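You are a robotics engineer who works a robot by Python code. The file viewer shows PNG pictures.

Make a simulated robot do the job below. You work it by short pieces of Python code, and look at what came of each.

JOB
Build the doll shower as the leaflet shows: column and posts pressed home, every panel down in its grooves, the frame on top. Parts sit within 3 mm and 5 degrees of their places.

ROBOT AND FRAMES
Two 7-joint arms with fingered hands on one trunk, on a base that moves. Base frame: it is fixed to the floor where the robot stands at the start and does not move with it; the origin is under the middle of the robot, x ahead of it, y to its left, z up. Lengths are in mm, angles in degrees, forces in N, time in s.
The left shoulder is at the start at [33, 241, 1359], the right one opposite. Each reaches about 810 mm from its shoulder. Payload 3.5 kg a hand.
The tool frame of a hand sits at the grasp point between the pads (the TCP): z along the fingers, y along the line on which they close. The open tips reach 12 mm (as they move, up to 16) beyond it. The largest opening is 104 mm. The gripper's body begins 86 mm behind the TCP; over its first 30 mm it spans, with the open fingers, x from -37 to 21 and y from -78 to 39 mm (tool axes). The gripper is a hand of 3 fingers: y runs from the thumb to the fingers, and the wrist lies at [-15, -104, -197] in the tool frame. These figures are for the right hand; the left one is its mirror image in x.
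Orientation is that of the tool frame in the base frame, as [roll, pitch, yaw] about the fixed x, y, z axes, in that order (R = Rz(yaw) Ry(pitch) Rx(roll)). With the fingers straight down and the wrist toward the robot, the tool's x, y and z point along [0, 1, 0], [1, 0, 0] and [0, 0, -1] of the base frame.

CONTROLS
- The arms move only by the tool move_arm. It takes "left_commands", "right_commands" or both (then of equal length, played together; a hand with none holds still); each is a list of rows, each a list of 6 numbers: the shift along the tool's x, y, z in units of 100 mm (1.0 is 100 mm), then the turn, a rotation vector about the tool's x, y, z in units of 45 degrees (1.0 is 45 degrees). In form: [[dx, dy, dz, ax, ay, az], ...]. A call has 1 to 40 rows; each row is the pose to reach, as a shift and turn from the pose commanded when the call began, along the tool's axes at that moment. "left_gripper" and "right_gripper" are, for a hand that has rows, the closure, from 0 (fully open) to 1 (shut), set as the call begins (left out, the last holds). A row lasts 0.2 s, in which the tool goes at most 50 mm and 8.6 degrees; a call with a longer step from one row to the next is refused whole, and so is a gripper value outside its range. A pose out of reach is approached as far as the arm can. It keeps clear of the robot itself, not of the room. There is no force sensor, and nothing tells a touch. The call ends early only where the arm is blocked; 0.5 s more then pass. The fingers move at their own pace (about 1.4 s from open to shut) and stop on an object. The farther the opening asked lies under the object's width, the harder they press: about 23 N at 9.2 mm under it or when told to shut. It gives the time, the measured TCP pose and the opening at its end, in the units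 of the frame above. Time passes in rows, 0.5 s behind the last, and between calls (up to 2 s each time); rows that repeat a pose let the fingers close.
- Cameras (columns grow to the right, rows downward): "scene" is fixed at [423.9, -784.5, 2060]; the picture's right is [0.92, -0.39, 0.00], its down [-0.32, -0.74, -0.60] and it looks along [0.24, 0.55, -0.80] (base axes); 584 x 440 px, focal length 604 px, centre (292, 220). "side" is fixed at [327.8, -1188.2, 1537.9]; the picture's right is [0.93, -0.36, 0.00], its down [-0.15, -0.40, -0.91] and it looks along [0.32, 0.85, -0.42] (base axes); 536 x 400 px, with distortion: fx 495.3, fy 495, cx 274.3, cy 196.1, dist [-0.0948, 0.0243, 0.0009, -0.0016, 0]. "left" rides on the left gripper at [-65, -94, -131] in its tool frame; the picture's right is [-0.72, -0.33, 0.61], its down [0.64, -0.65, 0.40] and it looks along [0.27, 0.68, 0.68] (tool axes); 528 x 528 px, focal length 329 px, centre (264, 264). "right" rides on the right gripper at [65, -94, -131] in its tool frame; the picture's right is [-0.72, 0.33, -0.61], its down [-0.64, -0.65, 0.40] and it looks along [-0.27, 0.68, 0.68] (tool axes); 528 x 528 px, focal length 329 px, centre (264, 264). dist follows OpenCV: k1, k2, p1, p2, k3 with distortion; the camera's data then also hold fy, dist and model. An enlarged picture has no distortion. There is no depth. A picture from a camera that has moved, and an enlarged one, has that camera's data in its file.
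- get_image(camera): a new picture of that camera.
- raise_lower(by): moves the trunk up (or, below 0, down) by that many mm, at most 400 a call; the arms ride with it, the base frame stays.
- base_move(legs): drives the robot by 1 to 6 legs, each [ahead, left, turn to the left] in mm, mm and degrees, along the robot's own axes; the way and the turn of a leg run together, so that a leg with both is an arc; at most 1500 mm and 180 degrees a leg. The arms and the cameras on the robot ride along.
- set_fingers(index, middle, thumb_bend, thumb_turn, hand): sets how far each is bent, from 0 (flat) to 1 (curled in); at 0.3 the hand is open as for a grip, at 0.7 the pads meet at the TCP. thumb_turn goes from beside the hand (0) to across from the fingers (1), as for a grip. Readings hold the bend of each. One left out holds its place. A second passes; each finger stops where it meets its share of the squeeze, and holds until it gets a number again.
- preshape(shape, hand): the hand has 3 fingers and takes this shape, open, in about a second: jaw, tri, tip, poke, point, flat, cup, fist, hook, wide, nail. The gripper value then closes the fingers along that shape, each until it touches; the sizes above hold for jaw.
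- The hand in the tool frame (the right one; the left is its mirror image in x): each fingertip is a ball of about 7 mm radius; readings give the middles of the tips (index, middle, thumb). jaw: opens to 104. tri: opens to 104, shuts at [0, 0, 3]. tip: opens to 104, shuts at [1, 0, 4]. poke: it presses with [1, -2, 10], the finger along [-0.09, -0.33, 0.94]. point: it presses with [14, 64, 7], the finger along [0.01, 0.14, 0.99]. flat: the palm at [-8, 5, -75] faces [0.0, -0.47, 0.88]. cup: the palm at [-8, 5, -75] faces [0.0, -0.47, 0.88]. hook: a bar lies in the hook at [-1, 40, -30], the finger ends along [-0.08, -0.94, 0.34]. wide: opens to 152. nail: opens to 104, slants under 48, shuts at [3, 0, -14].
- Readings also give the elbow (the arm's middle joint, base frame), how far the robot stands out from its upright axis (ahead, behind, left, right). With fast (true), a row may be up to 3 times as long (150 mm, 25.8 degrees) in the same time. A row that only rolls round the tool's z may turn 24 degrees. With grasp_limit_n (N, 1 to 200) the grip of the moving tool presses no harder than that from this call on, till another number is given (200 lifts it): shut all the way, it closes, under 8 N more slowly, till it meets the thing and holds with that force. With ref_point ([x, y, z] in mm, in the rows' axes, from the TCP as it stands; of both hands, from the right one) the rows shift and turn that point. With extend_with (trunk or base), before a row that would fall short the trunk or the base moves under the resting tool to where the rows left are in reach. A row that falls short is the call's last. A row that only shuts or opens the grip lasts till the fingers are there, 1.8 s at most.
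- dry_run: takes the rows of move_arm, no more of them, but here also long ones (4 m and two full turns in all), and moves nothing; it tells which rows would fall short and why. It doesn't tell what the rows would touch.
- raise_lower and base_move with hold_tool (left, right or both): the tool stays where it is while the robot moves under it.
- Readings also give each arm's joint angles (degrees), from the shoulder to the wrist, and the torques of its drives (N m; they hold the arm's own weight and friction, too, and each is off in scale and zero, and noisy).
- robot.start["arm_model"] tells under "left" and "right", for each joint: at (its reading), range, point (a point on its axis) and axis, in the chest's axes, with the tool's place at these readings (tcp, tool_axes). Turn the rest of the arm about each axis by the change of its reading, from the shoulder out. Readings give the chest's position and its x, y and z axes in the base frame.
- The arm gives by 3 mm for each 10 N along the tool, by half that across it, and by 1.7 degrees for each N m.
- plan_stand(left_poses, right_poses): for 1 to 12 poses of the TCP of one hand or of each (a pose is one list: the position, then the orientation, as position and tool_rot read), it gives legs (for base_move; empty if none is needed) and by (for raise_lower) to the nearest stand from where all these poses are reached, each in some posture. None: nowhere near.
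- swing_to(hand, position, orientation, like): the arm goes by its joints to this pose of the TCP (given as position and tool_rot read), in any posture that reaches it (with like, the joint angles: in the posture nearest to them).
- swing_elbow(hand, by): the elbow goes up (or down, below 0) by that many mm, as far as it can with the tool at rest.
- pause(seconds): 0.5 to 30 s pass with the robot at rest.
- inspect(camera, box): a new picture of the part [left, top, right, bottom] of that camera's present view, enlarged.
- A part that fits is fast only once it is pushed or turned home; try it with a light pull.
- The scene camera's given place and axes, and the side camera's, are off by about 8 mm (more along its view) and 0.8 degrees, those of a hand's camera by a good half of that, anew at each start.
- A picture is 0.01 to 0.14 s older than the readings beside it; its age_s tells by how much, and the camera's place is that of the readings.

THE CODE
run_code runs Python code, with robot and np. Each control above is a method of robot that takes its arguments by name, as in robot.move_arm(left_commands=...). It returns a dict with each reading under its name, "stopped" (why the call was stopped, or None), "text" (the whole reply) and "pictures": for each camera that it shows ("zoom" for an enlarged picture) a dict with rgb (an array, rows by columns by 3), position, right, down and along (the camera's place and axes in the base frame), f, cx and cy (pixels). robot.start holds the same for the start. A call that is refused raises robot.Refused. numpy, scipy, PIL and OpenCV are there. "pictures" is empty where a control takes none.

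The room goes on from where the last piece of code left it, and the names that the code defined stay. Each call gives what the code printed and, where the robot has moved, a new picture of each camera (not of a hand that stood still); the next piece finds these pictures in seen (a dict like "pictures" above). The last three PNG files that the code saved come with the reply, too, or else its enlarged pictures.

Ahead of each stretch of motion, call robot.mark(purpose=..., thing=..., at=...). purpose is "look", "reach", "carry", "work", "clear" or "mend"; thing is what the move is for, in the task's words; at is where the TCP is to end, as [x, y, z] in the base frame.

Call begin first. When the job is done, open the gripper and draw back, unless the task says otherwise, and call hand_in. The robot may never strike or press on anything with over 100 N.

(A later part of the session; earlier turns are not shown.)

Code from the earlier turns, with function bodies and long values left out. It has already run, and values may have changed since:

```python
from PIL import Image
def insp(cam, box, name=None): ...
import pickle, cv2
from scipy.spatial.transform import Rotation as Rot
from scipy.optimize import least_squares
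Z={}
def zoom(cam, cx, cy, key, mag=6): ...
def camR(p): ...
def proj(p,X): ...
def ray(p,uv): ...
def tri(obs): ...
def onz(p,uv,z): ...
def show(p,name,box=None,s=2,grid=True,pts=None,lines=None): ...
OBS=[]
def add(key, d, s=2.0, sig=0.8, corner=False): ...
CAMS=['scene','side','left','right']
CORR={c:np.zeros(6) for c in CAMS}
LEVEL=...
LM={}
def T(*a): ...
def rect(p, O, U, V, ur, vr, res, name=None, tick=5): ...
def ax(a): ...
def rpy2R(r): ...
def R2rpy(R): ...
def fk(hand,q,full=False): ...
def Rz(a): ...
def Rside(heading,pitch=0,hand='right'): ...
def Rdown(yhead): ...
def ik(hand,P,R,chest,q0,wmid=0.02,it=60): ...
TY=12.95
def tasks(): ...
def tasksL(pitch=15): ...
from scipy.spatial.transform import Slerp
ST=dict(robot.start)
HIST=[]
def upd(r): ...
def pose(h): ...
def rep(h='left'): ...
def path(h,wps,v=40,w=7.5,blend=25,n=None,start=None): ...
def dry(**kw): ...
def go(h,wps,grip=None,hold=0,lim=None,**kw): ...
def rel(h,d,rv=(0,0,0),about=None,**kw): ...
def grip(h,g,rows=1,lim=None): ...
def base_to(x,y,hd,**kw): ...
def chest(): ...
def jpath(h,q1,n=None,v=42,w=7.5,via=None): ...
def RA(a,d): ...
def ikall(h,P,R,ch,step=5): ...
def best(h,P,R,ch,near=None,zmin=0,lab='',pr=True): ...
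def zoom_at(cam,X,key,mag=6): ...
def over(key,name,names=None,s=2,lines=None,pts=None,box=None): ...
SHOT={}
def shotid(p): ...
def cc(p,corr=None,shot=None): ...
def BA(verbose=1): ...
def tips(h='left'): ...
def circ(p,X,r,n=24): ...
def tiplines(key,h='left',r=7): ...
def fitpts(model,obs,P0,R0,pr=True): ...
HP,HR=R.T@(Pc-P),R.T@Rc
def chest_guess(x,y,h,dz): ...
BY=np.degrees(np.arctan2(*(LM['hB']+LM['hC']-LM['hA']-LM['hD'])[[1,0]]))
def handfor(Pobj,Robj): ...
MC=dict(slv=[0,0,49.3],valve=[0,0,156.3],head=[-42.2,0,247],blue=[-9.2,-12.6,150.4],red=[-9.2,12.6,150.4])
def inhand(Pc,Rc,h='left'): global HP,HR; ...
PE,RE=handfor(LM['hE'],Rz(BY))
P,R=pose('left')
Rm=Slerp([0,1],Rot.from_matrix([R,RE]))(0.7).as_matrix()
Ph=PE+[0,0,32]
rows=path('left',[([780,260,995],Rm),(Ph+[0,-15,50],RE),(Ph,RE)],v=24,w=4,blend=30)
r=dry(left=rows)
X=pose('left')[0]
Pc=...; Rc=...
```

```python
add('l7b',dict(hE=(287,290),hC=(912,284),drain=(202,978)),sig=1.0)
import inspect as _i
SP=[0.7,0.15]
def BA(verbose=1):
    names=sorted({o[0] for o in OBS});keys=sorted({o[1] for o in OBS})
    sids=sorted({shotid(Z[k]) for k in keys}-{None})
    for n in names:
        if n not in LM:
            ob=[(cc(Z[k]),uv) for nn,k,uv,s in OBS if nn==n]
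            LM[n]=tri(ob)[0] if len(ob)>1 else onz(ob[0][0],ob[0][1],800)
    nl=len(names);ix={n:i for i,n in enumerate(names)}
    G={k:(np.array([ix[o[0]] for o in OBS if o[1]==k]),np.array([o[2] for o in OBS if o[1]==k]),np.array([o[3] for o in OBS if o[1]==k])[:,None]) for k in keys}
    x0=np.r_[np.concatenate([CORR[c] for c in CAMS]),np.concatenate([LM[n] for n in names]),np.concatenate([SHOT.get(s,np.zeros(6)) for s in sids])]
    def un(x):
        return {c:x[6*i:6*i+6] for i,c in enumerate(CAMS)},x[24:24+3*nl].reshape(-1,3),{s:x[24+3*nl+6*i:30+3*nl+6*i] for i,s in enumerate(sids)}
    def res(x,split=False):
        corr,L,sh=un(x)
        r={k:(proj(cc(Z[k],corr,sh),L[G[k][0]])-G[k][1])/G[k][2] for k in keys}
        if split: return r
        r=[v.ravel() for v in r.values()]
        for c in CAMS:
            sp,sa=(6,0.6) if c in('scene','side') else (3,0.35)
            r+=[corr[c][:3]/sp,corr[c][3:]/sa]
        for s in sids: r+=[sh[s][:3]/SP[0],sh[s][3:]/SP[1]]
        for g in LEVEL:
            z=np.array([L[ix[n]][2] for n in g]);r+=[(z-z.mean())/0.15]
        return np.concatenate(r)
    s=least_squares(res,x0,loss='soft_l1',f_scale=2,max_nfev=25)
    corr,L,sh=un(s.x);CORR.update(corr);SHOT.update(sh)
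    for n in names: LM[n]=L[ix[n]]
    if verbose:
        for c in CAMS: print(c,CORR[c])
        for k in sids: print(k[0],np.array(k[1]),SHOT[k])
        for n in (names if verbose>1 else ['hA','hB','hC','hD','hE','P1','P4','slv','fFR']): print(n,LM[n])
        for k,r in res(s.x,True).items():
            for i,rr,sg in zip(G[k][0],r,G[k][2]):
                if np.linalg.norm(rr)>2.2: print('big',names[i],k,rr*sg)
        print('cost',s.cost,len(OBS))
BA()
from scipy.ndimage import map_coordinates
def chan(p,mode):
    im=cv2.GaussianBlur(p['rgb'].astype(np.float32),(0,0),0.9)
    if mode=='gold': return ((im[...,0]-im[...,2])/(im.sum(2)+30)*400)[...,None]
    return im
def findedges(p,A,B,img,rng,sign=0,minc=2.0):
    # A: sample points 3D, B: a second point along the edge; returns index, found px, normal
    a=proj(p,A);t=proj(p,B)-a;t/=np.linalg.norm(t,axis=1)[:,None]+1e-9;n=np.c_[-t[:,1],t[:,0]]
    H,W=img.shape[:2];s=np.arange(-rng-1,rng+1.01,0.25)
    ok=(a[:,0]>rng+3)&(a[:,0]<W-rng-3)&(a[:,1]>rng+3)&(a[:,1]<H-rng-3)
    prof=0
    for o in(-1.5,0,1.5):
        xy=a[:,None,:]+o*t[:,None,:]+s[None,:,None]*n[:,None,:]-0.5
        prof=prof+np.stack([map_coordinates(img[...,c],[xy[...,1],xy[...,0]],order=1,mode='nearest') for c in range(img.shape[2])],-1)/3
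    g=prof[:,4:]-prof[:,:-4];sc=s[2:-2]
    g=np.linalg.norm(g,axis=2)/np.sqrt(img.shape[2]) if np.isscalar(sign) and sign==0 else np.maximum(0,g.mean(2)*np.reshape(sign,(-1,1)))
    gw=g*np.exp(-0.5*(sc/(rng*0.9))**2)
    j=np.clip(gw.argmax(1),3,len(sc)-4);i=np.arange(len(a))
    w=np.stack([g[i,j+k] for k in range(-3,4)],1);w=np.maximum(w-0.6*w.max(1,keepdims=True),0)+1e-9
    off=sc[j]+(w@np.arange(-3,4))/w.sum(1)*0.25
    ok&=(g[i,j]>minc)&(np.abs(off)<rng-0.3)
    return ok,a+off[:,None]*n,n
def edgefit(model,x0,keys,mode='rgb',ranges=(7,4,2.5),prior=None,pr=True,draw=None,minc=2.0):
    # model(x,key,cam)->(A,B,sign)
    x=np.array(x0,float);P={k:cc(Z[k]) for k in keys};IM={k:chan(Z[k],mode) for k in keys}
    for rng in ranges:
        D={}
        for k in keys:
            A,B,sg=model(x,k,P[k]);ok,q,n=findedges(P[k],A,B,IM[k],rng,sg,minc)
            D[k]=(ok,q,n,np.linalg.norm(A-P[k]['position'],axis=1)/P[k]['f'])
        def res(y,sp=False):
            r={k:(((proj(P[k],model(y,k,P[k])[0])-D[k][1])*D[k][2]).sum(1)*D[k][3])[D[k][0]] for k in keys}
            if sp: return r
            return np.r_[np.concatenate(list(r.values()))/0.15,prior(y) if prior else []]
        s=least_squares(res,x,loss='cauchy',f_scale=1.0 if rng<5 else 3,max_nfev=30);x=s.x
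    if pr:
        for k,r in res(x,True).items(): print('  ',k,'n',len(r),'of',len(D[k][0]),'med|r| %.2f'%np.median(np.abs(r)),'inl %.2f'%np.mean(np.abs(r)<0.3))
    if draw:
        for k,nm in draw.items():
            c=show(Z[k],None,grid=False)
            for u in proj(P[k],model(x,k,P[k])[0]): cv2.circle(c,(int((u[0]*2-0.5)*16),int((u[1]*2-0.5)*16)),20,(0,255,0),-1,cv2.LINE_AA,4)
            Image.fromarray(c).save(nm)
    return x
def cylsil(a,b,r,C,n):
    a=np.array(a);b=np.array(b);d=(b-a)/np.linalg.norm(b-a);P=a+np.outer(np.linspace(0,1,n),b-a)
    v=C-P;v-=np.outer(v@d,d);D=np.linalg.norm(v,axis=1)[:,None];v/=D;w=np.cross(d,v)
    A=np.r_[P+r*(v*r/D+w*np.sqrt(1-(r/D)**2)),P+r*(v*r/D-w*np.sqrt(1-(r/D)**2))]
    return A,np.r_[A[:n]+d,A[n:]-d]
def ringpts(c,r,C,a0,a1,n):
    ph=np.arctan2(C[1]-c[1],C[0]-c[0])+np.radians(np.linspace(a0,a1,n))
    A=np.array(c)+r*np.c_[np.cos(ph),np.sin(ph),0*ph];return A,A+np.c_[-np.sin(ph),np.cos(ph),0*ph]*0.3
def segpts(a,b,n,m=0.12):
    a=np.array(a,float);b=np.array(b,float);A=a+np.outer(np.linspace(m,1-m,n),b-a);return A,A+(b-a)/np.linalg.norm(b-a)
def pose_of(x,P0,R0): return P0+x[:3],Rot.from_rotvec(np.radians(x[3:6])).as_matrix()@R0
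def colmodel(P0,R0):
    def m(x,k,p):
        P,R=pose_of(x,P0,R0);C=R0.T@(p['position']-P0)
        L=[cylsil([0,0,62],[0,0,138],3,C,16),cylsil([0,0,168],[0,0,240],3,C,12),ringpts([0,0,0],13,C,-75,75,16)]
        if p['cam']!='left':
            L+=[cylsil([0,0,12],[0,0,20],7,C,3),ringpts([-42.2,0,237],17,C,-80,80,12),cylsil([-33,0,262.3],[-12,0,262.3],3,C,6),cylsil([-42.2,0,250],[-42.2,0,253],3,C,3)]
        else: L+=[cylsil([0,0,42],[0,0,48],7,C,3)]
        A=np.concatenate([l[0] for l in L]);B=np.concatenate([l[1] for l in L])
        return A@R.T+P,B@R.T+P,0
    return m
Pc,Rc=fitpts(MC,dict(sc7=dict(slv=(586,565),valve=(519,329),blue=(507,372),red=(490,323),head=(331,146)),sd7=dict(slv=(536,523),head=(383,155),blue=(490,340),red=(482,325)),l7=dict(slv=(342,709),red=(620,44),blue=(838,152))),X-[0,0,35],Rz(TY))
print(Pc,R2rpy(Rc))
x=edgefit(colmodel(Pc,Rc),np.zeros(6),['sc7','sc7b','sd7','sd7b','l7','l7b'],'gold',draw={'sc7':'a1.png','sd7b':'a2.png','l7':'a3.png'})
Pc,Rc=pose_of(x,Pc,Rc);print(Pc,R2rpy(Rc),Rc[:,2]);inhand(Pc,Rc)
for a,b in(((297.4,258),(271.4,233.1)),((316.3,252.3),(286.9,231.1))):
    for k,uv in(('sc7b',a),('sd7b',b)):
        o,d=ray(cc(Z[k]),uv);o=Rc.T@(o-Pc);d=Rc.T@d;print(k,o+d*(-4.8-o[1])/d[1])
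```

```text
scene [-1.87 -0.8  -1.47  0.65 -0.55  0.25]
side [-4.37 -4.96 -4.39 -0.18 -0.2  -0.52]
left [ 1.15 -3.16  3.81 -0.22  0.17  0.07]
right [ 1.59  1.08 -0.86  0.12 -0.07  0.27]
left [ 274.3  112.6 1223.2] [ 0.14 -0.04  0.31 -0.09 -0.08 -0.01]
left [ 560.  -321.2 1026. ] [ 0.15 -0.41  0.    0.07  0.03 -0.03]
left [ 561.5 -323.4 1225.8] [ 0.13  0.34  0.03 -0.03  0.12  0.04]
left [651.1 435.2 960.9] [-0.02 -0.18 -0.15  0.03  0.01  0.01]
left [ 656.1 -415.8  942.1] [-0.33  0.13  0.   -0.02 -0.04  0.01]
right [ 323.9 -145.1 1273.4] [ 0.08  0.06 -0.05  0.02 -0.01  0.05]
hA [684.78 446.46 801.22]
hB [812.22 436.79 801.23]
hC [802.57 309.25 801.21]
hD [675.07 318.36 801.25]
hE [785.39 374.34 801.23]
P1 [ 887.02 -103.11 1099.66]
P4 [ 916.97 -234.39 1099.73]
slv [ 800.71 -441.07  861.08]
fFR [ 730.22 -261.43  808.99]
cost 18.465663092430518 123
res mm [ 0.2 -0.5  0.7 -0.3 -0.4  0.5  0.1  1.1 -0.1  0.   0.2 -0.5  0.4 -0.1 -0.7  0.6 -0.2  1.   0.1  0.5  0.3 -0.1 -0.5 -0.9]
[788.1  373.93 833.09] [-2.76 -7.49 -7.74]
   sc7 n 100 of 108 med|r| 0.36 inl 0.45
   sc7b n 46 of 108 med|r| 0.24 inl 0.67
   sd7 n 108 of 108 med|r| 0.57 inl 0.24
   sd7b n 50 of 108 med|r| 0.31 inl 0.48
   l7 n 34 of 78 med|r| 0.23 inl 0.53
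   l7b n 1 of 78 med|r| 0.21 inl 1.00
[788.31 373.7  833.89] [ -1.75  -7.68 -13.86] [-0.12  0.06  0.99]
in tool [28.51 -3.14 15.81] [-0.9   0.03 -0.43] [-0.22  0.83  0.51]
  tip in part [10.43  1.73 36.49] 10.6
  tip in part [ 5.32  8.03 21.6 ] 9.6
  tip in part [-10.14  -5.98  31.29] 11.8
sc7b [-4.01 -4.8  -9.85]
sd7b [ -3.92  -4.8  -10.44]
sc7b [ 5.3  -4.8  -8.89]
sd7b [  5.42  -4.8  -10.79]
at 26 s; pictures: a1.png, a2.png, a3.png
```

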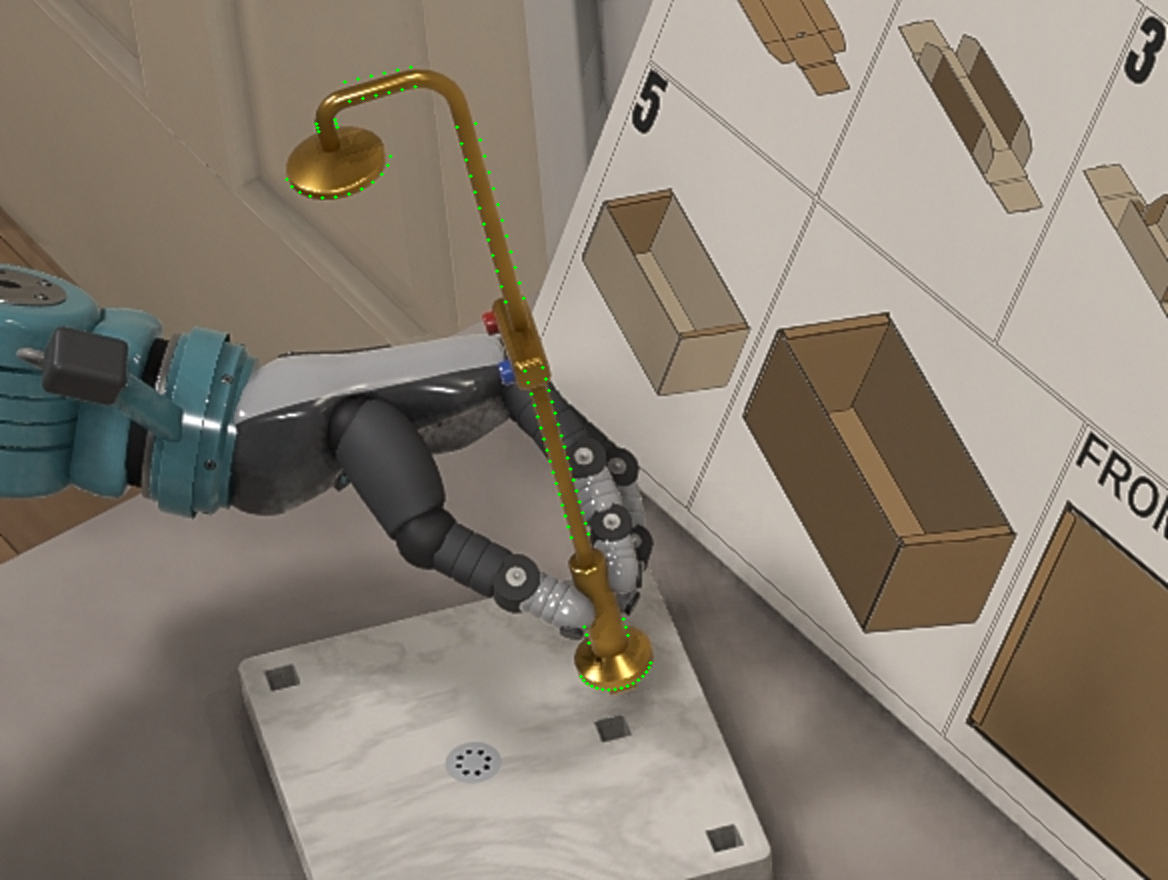

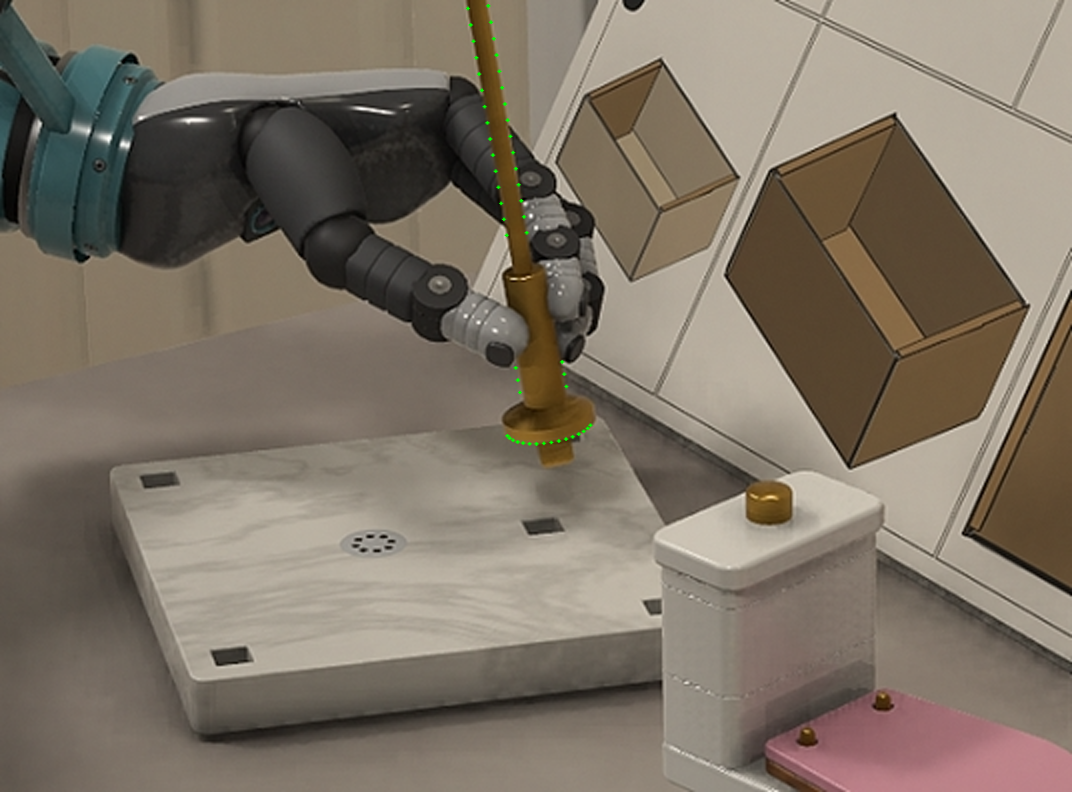

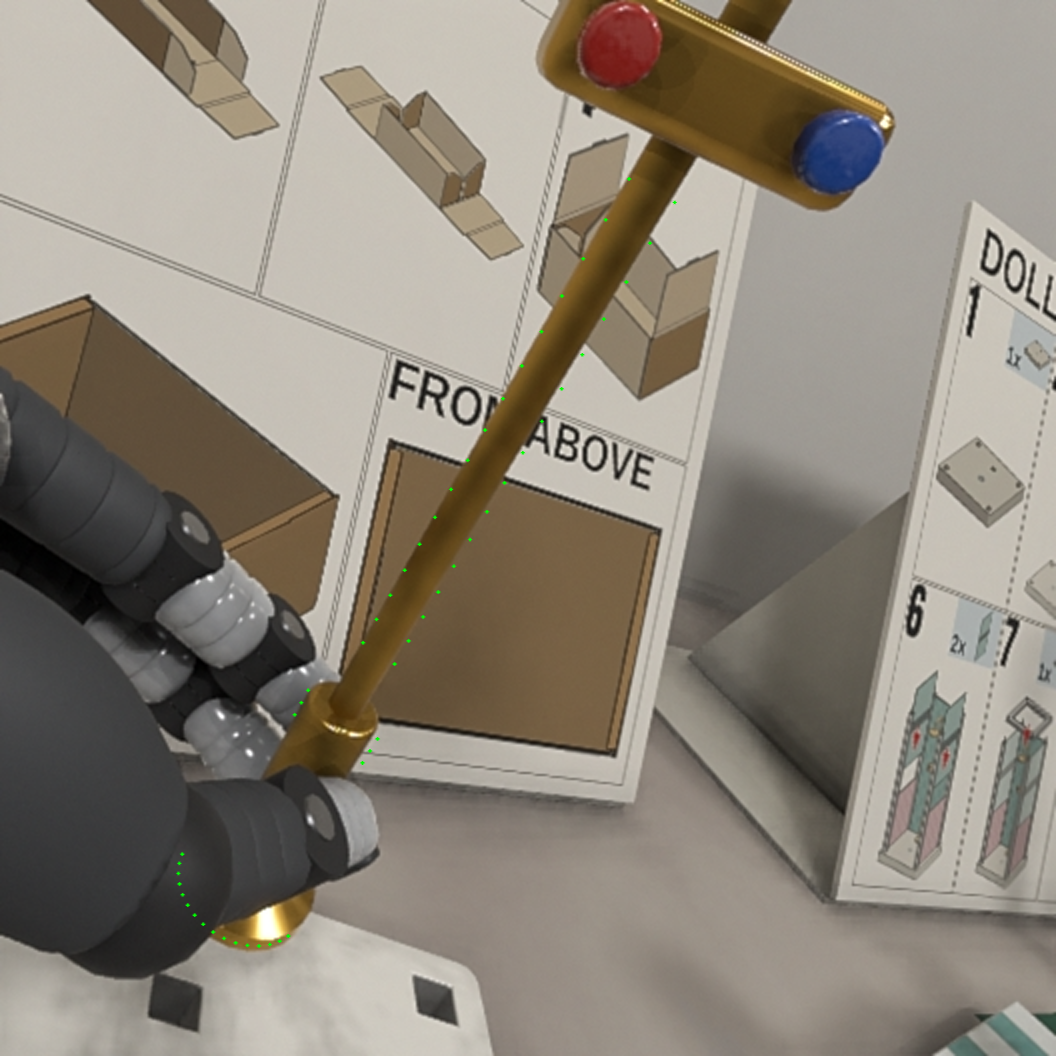

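```python
DC=np.array([2.55,6.1,13,42.2,237,17,262.3])
def colmodel(P0,R0,free=False):
    def m(x,k,p):
        D=DC+x[6:] if free else DC
        P,R=pose_of(x,P0,R0);C=R0.T@(p['position']-P0)
        L=[cylsil([0,0,62],[0,0,138],D[0],C,16),cylsil([0,0,168],[0,0,240],D[0],C,12),ringpts([0,0,0],D[2],C,-75,75,16)]
        if p['cam']!='left' or free:
            L+=[cylsil([0,0,12],[0,0,20 if not free else 45],D[1],C,3 if not free else 8),ringpts([-D[3],0,D[4]],D[5],C,-80,80,12),cylsil([-33,0,D[6]],[-12,0,D[6]],D[0],C,6),cylsil([-D[3],0,250],[-D[3],0,253],D[0],C,3)]
        else: L+=[cylsil([0,0,42],[0,0,48],D[1],C,3)]
        A=np.concatenate([l[0] for l in L]);B=np.concatenate([l[1] for l in L])
        return A@R.T+P,B@R.T+P,0
    return m
O=np.array([*LM['slv'][:2],LM['slv'][2]-49.3])
x=edgefit(colmodel(O,Rz(TY),True),np.zeros(13),['sc_col','sd_col','sd_p1','sd_p2','l1_c','l2_c'],'gold',prior=lambda y:y[3:6]/0.05,draw={'sd_p1':'a1.png'})
print(O,x);DC=DC+x[6:];print(DC);O=O+x[:3]
for n in('slv','valve','head','blue'): print(n,Rz(-TY)@(LM[n]-O)); MC[n]=Rz(-TY)@(LM[n]-O)
MC['red']=MC['blue']*[1,-1,1];MC['slv'][:2]=0;MC['valve'][:2]=0;MC['head'][1]=0
def fitcol(obs,keys,draw=None):
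    global Pc,Rc
    Pc,Rc=fitpts(MC,obs,Pc,Rc)
    print(Pc,R2rpy(Rc))
    P0,R0=Pc,Rc
    x=edgefit(colmodel(Pc,Rc),np.zeros(6),keys,'gold',ranges=(4,2.5),draw=draw,prior=lambda y:np.r_[y[:3]/0.5,y[3:5]/0.5,y[5]/0.3])
    Pc,Rc=pose_of(x,Pc,Rc);print(Pc,R2rpy(Rc),Rc[:,2]);inhand(Pc,Rc)
    print('tenon tip - hole',Rz(-BY)@(Pc+Rc@[0,0,-10]-LM['hE']))
fitcol(dict(sc7=dict(slv=(586,565),valve=(519,329),blue=(507,372),red=(490,323),head=(331,146)),sd7=dict(slv=(536,523),head=(383,155),blue=(490,340),red=(482,325)),l7=dict(slv=(342,709),red=(620,44),blue=(838,152))),['sc7','sc7b','sd7','sd7b','l7','l7b'],draw={'sc7':'a2.png','l7':'a3.png'})
for a,b in(((297.4,258),(271.4,233.1)),((316.3,252.3),(286.9,231.1))):
    for k,uv in(('sc7b',a),('sd7b',b)):
        o,d=ray(cc(Z[k]),uv);o=Rc.T@(o-Pc);d=Rc.T@d;print(k,o+d*(-4.7-o[1])/d[1])
```

```text
sc_col n 116 of 118 med|r| 0.13 inl 0.86
   sd_col n 116 of 118 med|r| 0.09 inl 0.98
   sd_p1 n 67 of 118 med|r| 0.05 inl 0.99
   sd_p2 n 62 of 118 med|r| 0.08 inl 1.00
   l1_c n 117 of 118 med|r| 0.03 inl 0.96
   l2_c n 69 of 118 med|r| 0.08 inl 1.00
[ 800.71 -441.07  811.78] [ 0.04 -0.05  0.16 -0.16 -0.1  -0.02  0.05 -0.04  0.7  -0.05  0.84 -1.45 -0.65]
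[  2.6    6.06  13.7   42.15 237.84  15.55 261.65]
slv [-0.03  0.06 49.14]
valve [ -0.19   0.47 156.02]
head [-42.4    0.54 246.49]
blue [ -9.14 -12.23 150.11]
res mm [ 0.  -0.6  0.7 -0.4 -0.5  0.1  0.2  1.2 -0.2  0.   0.1 -0.6  0.3  0.  -0.7  0.5 -0.1  1.   0.1  0.5  0.8  0.1 -1.2 -1.3]
[787.91 373.97 833.38] [-2.76 -7.44 -7.93]
   sc7 n 105 of 108 med|r| 0.15 inl 0.78
   sc7b n 48 of 108 med|r| 0.05 inl 0.92
   sd7 n 108 of 108 med|r| 0.25 inl 0.58
   sd7b n 50 of 108 med|r| 0.13 inl 0.90
   l7 n 47 of 78 med|r| 0.05 inl 0.83
   l7b n 3 of 78 med|r| 0.26 inl 0.67
[788.4  373.95 834.47] [-2.6  -7.62 -8.27] [-0.12  0.06  0.99]
in tool [28.05 -2.9  15.43] [-0.9   0.02 -0.43] [-0.19  0.88  0.44]
  tip in part [10.51  0.41 35.89] 10.5
  tip in part [ 5.99  7.19 21.02] 9.4
  tip in part [-10.73  -5.28  30.73] 12.0
tenon tip - hole [ 4.32 -0.71 23.33]
sc7b [ -4.61  -4.7  -10.34]
sd7b [ -4.52  -4.7  -10.98]
sc7b [  4.69  -4.7  -10.27]
sd7b [  4.85  -4.7  -11.72]
at 26 s; pictures: a1.png, a2.png, a3.png
```

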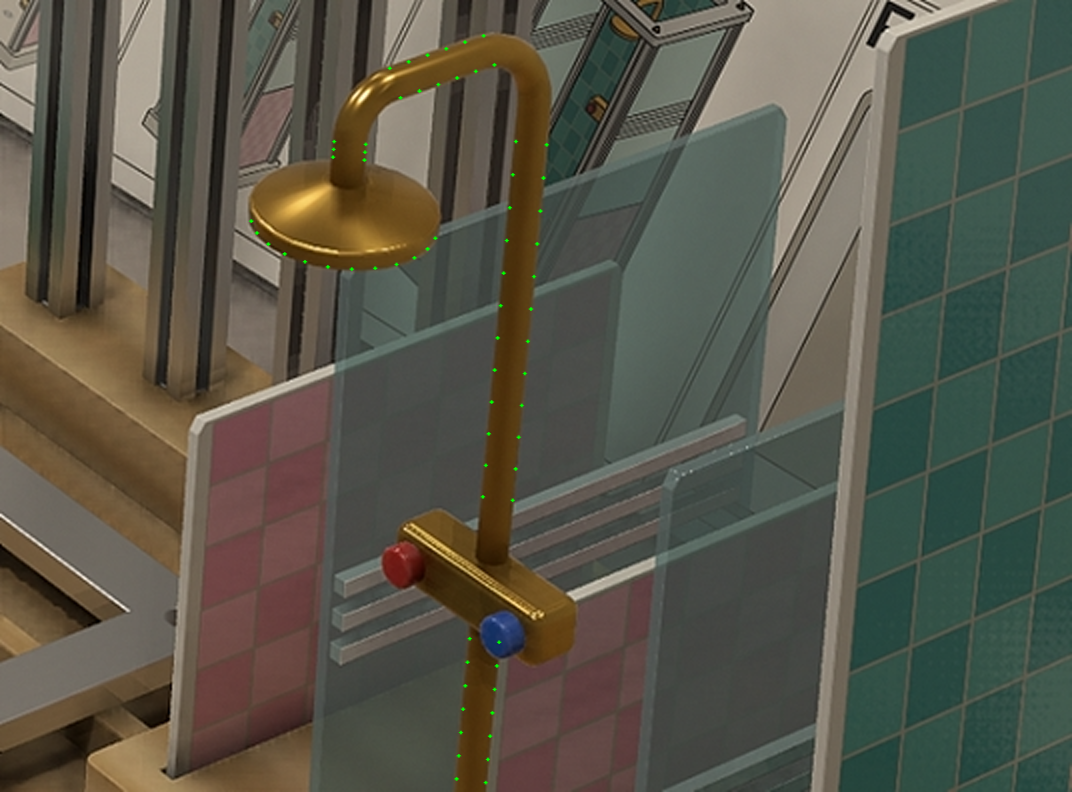

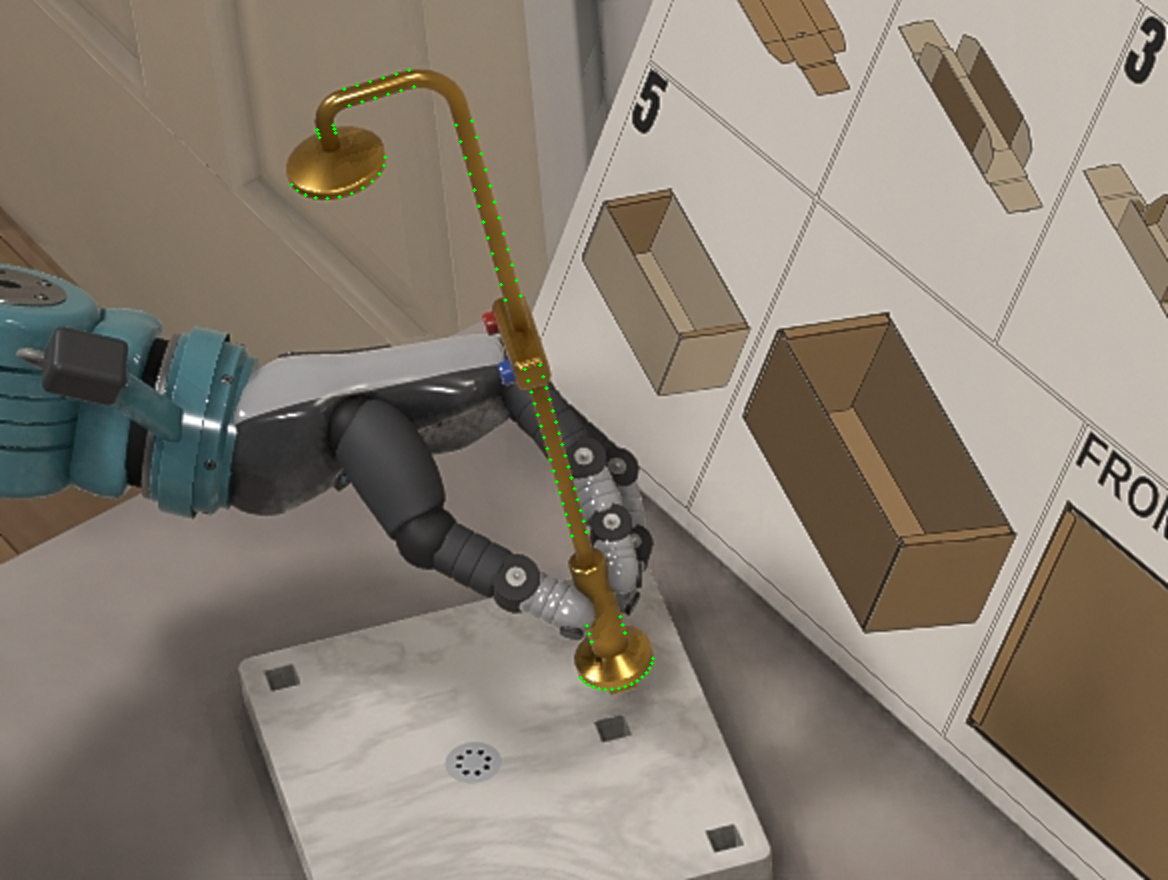

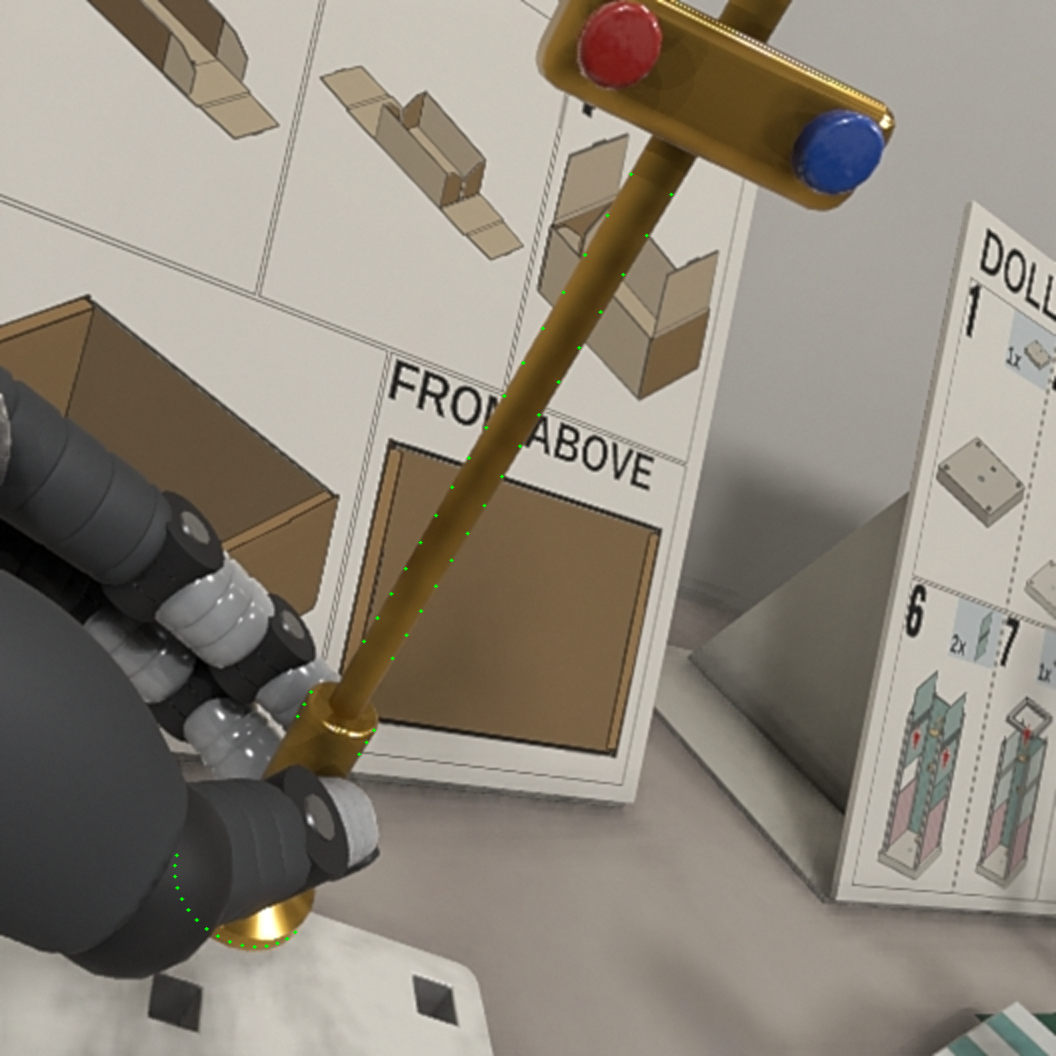

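```python
BY=np.degrees(np.arctan2(*(LM['hB']+LM['hC']-LM['hA']-LM['hD'])[[1,0]]))
PE,RE=handfor(LM['hE']+[0,0,14.5],Rz(BY));print(PE,R2rpy(RE))
robot.mark(purpose='carry',thing='column',at=PE.round(0).tolist())
go('left',[(PE,RE)],v=6,w=2.5);rep()
P,R=pose('left');Pc,Rc=P+R@HP,R@HR
def colshots(i):
    X=pose('left')[0]
    zoom_at('scene',X+[0,0,70],f'sc{i}',4);zoom_at('side',X+[0,0,80],f'sd{i}',3.6);zoom('left',345,240,f'l{i}',1.35)
    zoom_at('scene',X+[0,0,-25],f'sc{i}b',6);zoom_at('side',X+[0,0,-25],f'sd{i}b',6);zoom('left',270,430,f'l{i}b',3.5)
    for k,nm in((f'sc{i}','a1.png'),(f'sd{i}','a2.png'),(f'l{i}','a3.png')):
        over(k,nm,pts=[Pc+Rc@MC[n] for n in MC]);print(k,dict(zip(MC,(2*proj(cc(Z[k]),[Pc+Rc@MC[n] for n in MC])).round(0).tolist())))
colshots(8)
```

```text
[786.6  376.84 847.76] [176.8   64.34 111.33]
t 28.0 left [787.7, 374.3, 847.6] [176.9, 64.6, 111.2] w 4.1 
  q [17.4, 73.3, -34.0, 73.6, 0.3, 31.5, 138.5] tq [6.84, 13.46, 6.18, 0.57, 0.52, 0.51, 0.07] elbow [381.8, 441.8, 1054.1] 
  tips [[-6.1, 7.4, 4.2], [10.8, 6.3, 3.3], [0.3, -14.1, 1.6]] base [258.5, -81.6, -0.5] chest [320.2, -82.9, 1158.2] [0.1696, -0.001, 0.9855]
sc8 {'slv': [591.0, 558.0], 'valve': [570.0, 325.0], 'head': [422.0, 138.0], 'blue': [555.0, 369.0], 'red': [535.0, 321.0]}
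sd8 {'slv': [541.0, 516.0], 'valve': [536.0, 315.0], 'head': [445.0, 144.0], 'blue': [524.0, 337.0], 'red': [513.0, 321.0]}
l8 {'slv': [409.0, 722.0], 'valve': [788.0, 88.0], 'head': [3933.0, -4134.0], 'blue': [874.0, 194.0], 'red': [682.0, 99.0]}
at 28 s; pictures: scene, left, side, a1.png, a2.png, a3.png
```

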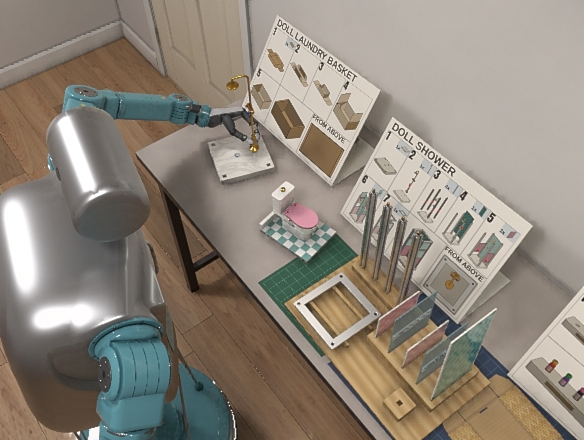

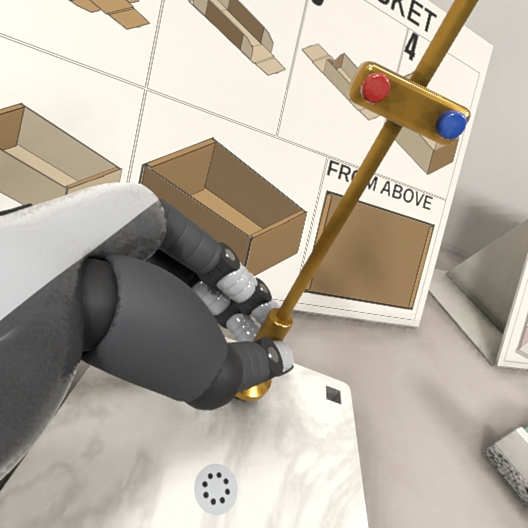

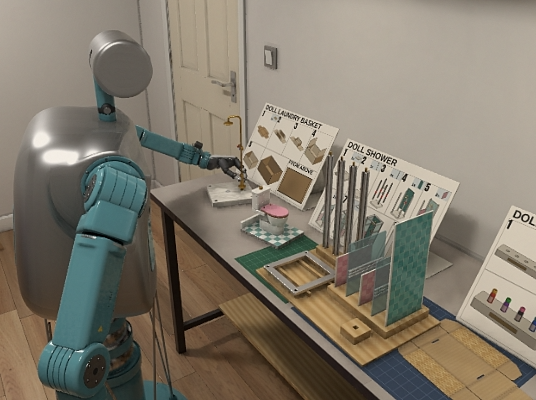

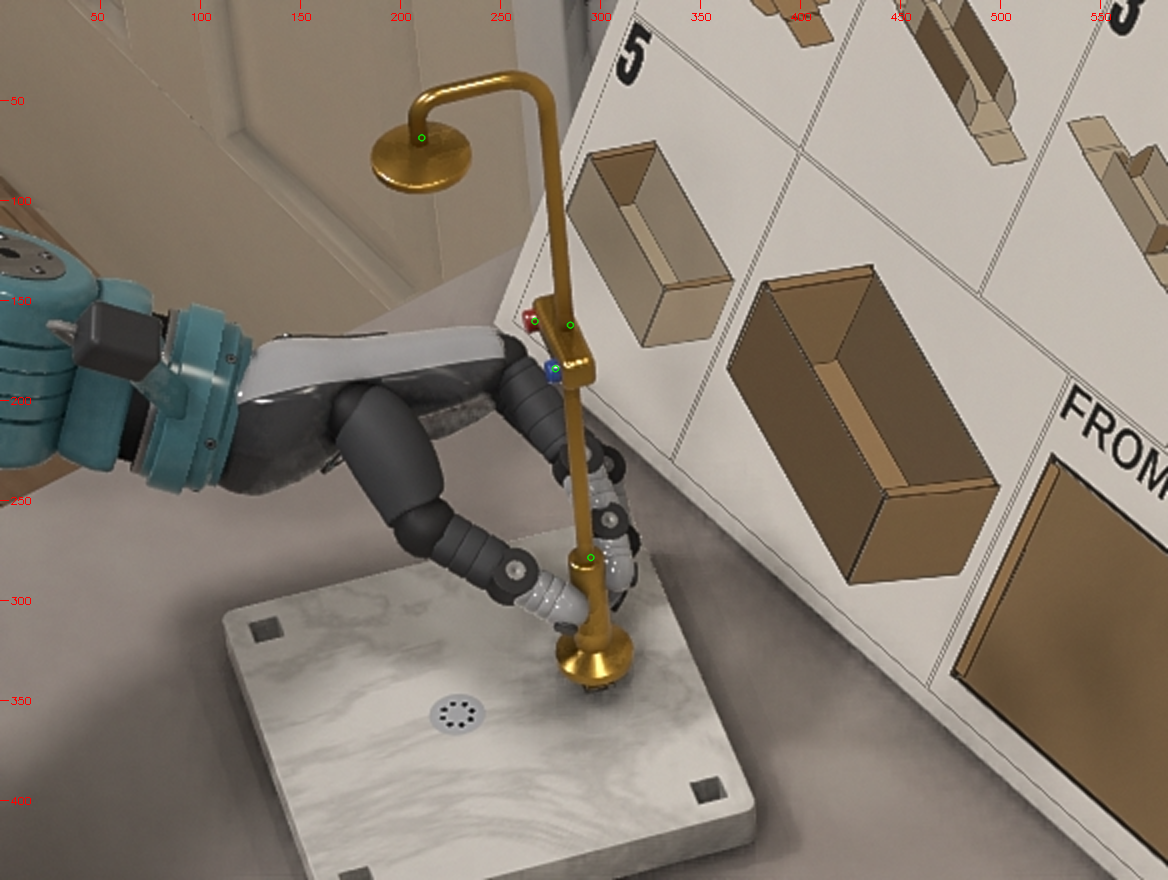

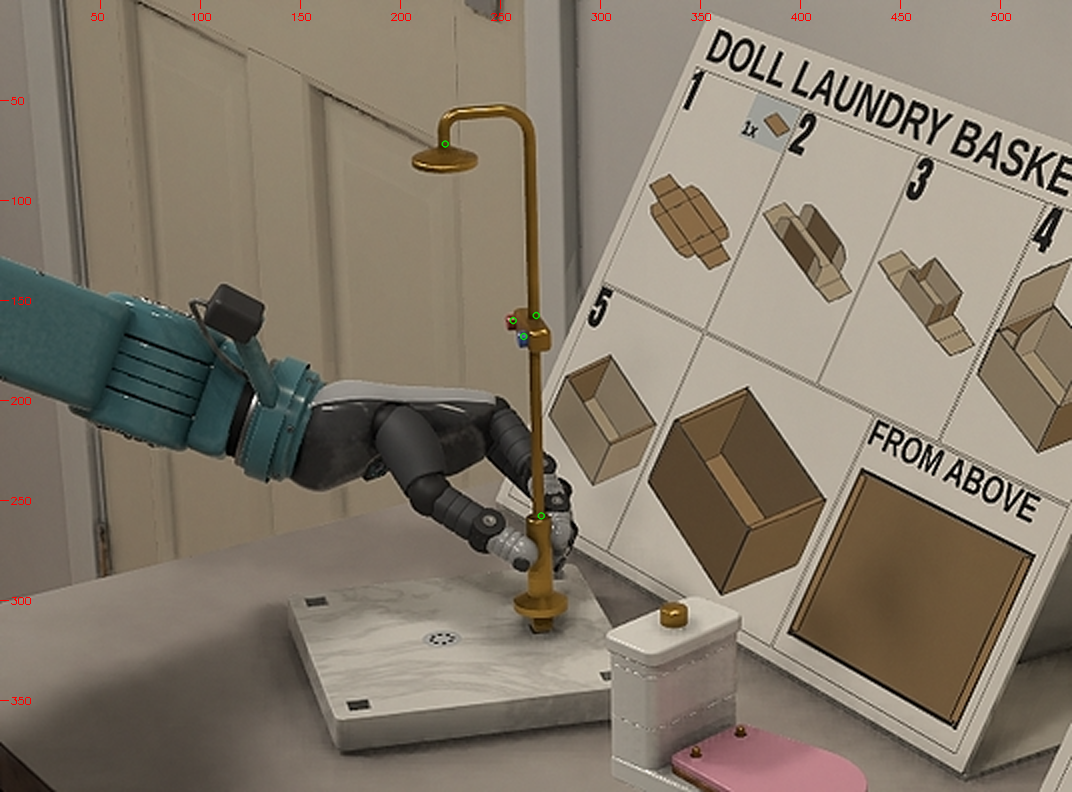

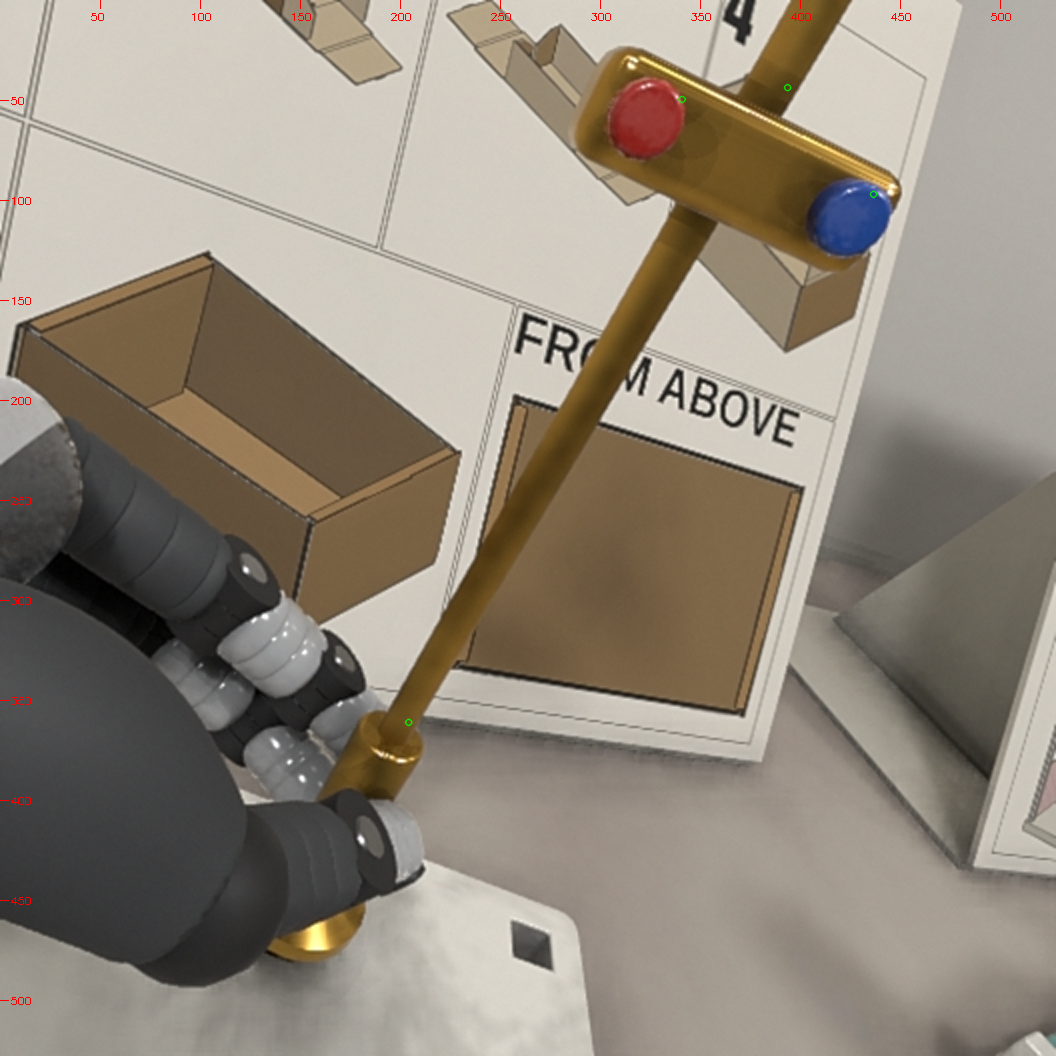

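```python
MOUNT={}
for h in('left','right'):
    p=robot.start['pictures'][h];P=np.array(robot.start[h+'_position']);R=rpy2R(robot.start[h+'_tool_rot'])
    MOUNT[h]=(R.T@(p['position']-P),camR(p)@R);print(MOUNT[h])
def tcp_from(p):
    h=p['cam'];m,M=MOUNT[h];Rc_=camR(p);U,_,Vt=np.linalg.svd(Rc_.T@M);R=U@Vt
    return np.array(p['position'])-R@m,R
for k in('l1_c','l2_c','l3','l4','l5','l6','l7','l7b','l8','l8b'):
    P,R=tcp_from(Z[k]);print(k,P,R2rpy(R),Z[k].get('age_s'))
p=dict(seen['left']);p['cam']='left';P,R=tcp_from(p);print('seen',P,R2rpy(R))
for hh in HIST: print(hh['clock'],hh['left_position'],hh['left_tool_rot'])
```

```text
(array([ -64.2 ,  -94.56, -130.37]), array([[-0.72, -0.32,  0.61],
       [ 0.64, -0.65,  0.41],
       [ 0.27,  0.69,  0.68]]))
(array([  65.74,  -92.71, -129.2 ]), array([[-0.72,  0.33, -0.61],
       [-0.64, -0.65,  0.4 ],
       [-0.27,  0.68,  0.68]]))
l1_c [ 704.3  -345.15 1129.92] [179.47  74.81 129.82] 0.018
l2_c [ 702.93 -343.1   930.35] [179.61  74.97 129.99] 0.036
l3 [ 798.74 -439.09  846.33] [179.67  74.92 129.47] 0.02
l4 [ 799.25 -438.72  845.71] [179.68  74.91 129.54] 0.04
l5 [ 774.48 -414.83  995.46] [179.64  74.98 129.37] 0.047
l6 [769.67   9.13 994.47] [179.79  74.96 133.79] 0.025
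l7 [785.83 377.63 868.21] [160.6   69.05  92.13] 0.044
l7b [785.83 377.63 868.21] [160.6   69.05  92.13] 0.044
l8 [786.17 375.59 847.91] [177.17  64.51 111.39] 0.048
l8b [786.17 375.59 847.91] [177.17  64.51 111.39] 0.048
seen [786.17 375.59 847.91] [177.17  64.51 111.39]
5.0 [436.1, 160.4, 1129.0] [179.6, 74.9, 134.6]
8.0 [704.9, -345.2, 1129.1] [179.3, 74.7, 129.9]
10.9 [704.2, -343.5, 928.8] [179.3, 74.9, 129.8]
13.1 [798.8, -438.9, 844.9] [179.6, 74.9, 129.6]
14.4 [799.3, -439.2, 845.8] [179.6, 74.9, 129.7]
18.4 [773.6, -415.0, 994.5] [179.6, 74.9, 129.7]
21.1 [770.3, 8.7, 993.5] [179.6, 74.9, 133.6]
26.0 [785.8, 378.4, 866.2] [160.4, 69.2, 92.0]
28.0 [787.7, 374.3, 847.6] [176.9, 64.6, 111.2]
at 28 s; pictures: none, as the robot has not moved
```

```python
DB=np.array([63.9,5.45,42.0,-9.7,5.4,1.1,10.0]) # half pitch, half hole, column x, drain x, dot ring, dot r, drain r
def basepts(D,skip=(),dots=True):
    L=[]
    for n,c in dict(A=(-D[0],D[0]),B=(D[0],D[0]),C=(D[0],-D[0]),D=(-D[0],-D[0]),E=(D[2],0)).items():
        if n in skip: continue
        q=[np.array([c[0]+a*D[1],c[1]+b*D[1],0]) for a,b in((-1,-1),(1,-1),(1,1),(-1,1))]
        L+=[segpts(q[i],q[(i+1)%4],5,0.2) for i in range(4)]
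    if dots:
        for i in range(8):
            c=[D[3]+D[4]*np.cos(i*np.pi/4),D[4]*np.sin(i*np.pi/4),0]
            L.append(ringpts(c,D[5],np.array([1e6,0,0]),0,300,6))
    return np.concatenate([l[0] for l in L]),np.concatenate([l[1] for l in L])
BP=np.mean([LM['h'+n] for n in 'ABCD'],0)
def basemodel(free=False,skip=()):
    def m(x,k,p):
        A,B=basepts(DB+x[4:] if free else DB,skip);R=Rz(BY+x[3]);P=BP+x[:3]
        return A@R.T+P,B@R.T+P,np.ones(len(A))   # counter-clockwise from above: brighter outside
    return m
x=edgefit(basemodel(True),np.zeros(11),['sc_base','sd_base','l7b','l_base'],ranges=(4,2.5,2),draw={'l7b':'a1.png','sc_base':'a2.png'},minc=4)
print(x);DB=DB+x[4:];BP=BP+x[:3];BY=BY+x[3];print(DB,BP,BY)
def hole(n):
    c=dict(A=(-DB[0],DB[0]),B=(DB[0],DB[0]),C=(DB[0],-DB[0]),D=(-DB[0],-DB[0]),E=(DB[2],0))[n]
    return BP+Rz(BY)@np.array([*c,0])
print([hole(n)-LM['h'+n] for n in 'ABCDE'])
def resect(keys,pts,ranges=(14,7,3,2),draw=None,minc=5,pr=True,extra=None):
    sid=shotid(Z[keys[0]]);x=SHOT.get(sid,np.zeros(6)).copy()
    IM={k:chan(Z[k],'rgb') for k in keys};A,B,sg=pts
    for rng in ranges:
        D={}
        for k in keys:
            p=cc(Z[k],shot={sid:x});ok,q,n=findedges(p,A,B,IM[k],rng,sg,minc)
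            D[k]=(ok,q,n,np.linalg.norm(A-p['position'],axis=1)/p['f'])
        def res(y,sp=False):
            r={k:(((proj(cc(Z[k],shot={sid:y}),A)-D[k][1])*D[k][2]).sum(1)*D[k][3])[D[k][0]] for k in keys}
            if sp: return r
            return np.r_[np.concatenate(list(r.values()))/0.12,y[:3]/0.7,y[3:]/0.12]
        x=least_squares(res,x,loss='cauchy',f_scale=1.0 if rng<5 else 4,max_nfev=30).x
    SHOT[sid]=x
    if pr:
        for k,r in res(x,True).items(): print('  resect',k,'n',len(r),'med|r| %.2f'%np.median(np.abs(r)),'inl %.2f'%np.mean(np.abs(r)<0.25),x)
    if draw:
        for k,nm in draw.items(): dots(k,A,nm)
def dots(k,A,nm,box=None,s=2,A2=None):
    c=show(Z[k],None,grid=False,box=box,s=s);o=np.zeros(2) if box is None else np.maximum(0,np.array(box[:2],int))
    for AA,col in((A,(0,255,0)),(A2,(255,0,0))):
        if AA is None: continue
        for u in proj(cc(Z[k]),AA)-o:
            if abs(u).max()<1e4: cv2.circle(c,(int((u[0]*s-0.5)*16),int((u[1]*s-0.5)*16)),20,col,-1,cv2.LINE_AA,4)
    if nm: Image.fromarray(c).save(nm)
    return c
resect(['l8b'],basemodel(skip='E')(np.zeros(4),0,0),draw={'l8b':'a3.png'})
```

```text
sc_base n 148 of 148 med|r| 0.10 inl 0.87
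   sd_base n 139 of 148 med|r| 0.17 inl 0.81
   l7b n 70 of 148 med|r| 0.10 inl 0.96
   l_base n 83 of 148 med|r| 0.15 inl 0.73
[ 0.03 -0.26  0.16 -0.15  0.12 -0.05 -0.06  0.11 -0.03  0.07  0.  ]
[64.02  5.4  41.94 -9.59  5.37  1.17 10.  ] [743.69 377.45 801.39] -4.361231977683476
[array([-0.06, -0.3 ,  0.17]), array([ 0.18, -0.37,  0.16]), array([ 0.09, -0.5 ,  0.18]), array([-0.08,  0.12,  0.14]), array([ 0.12, -0.08,  0.15])]
  resect l8b n 66 med|r| 0.02 inl 1.00 [-0.43 -0.28  0.17  0.35  0.4   0.  ]
at 28 s; pictures: a1.png, a2.png, a3.png
```

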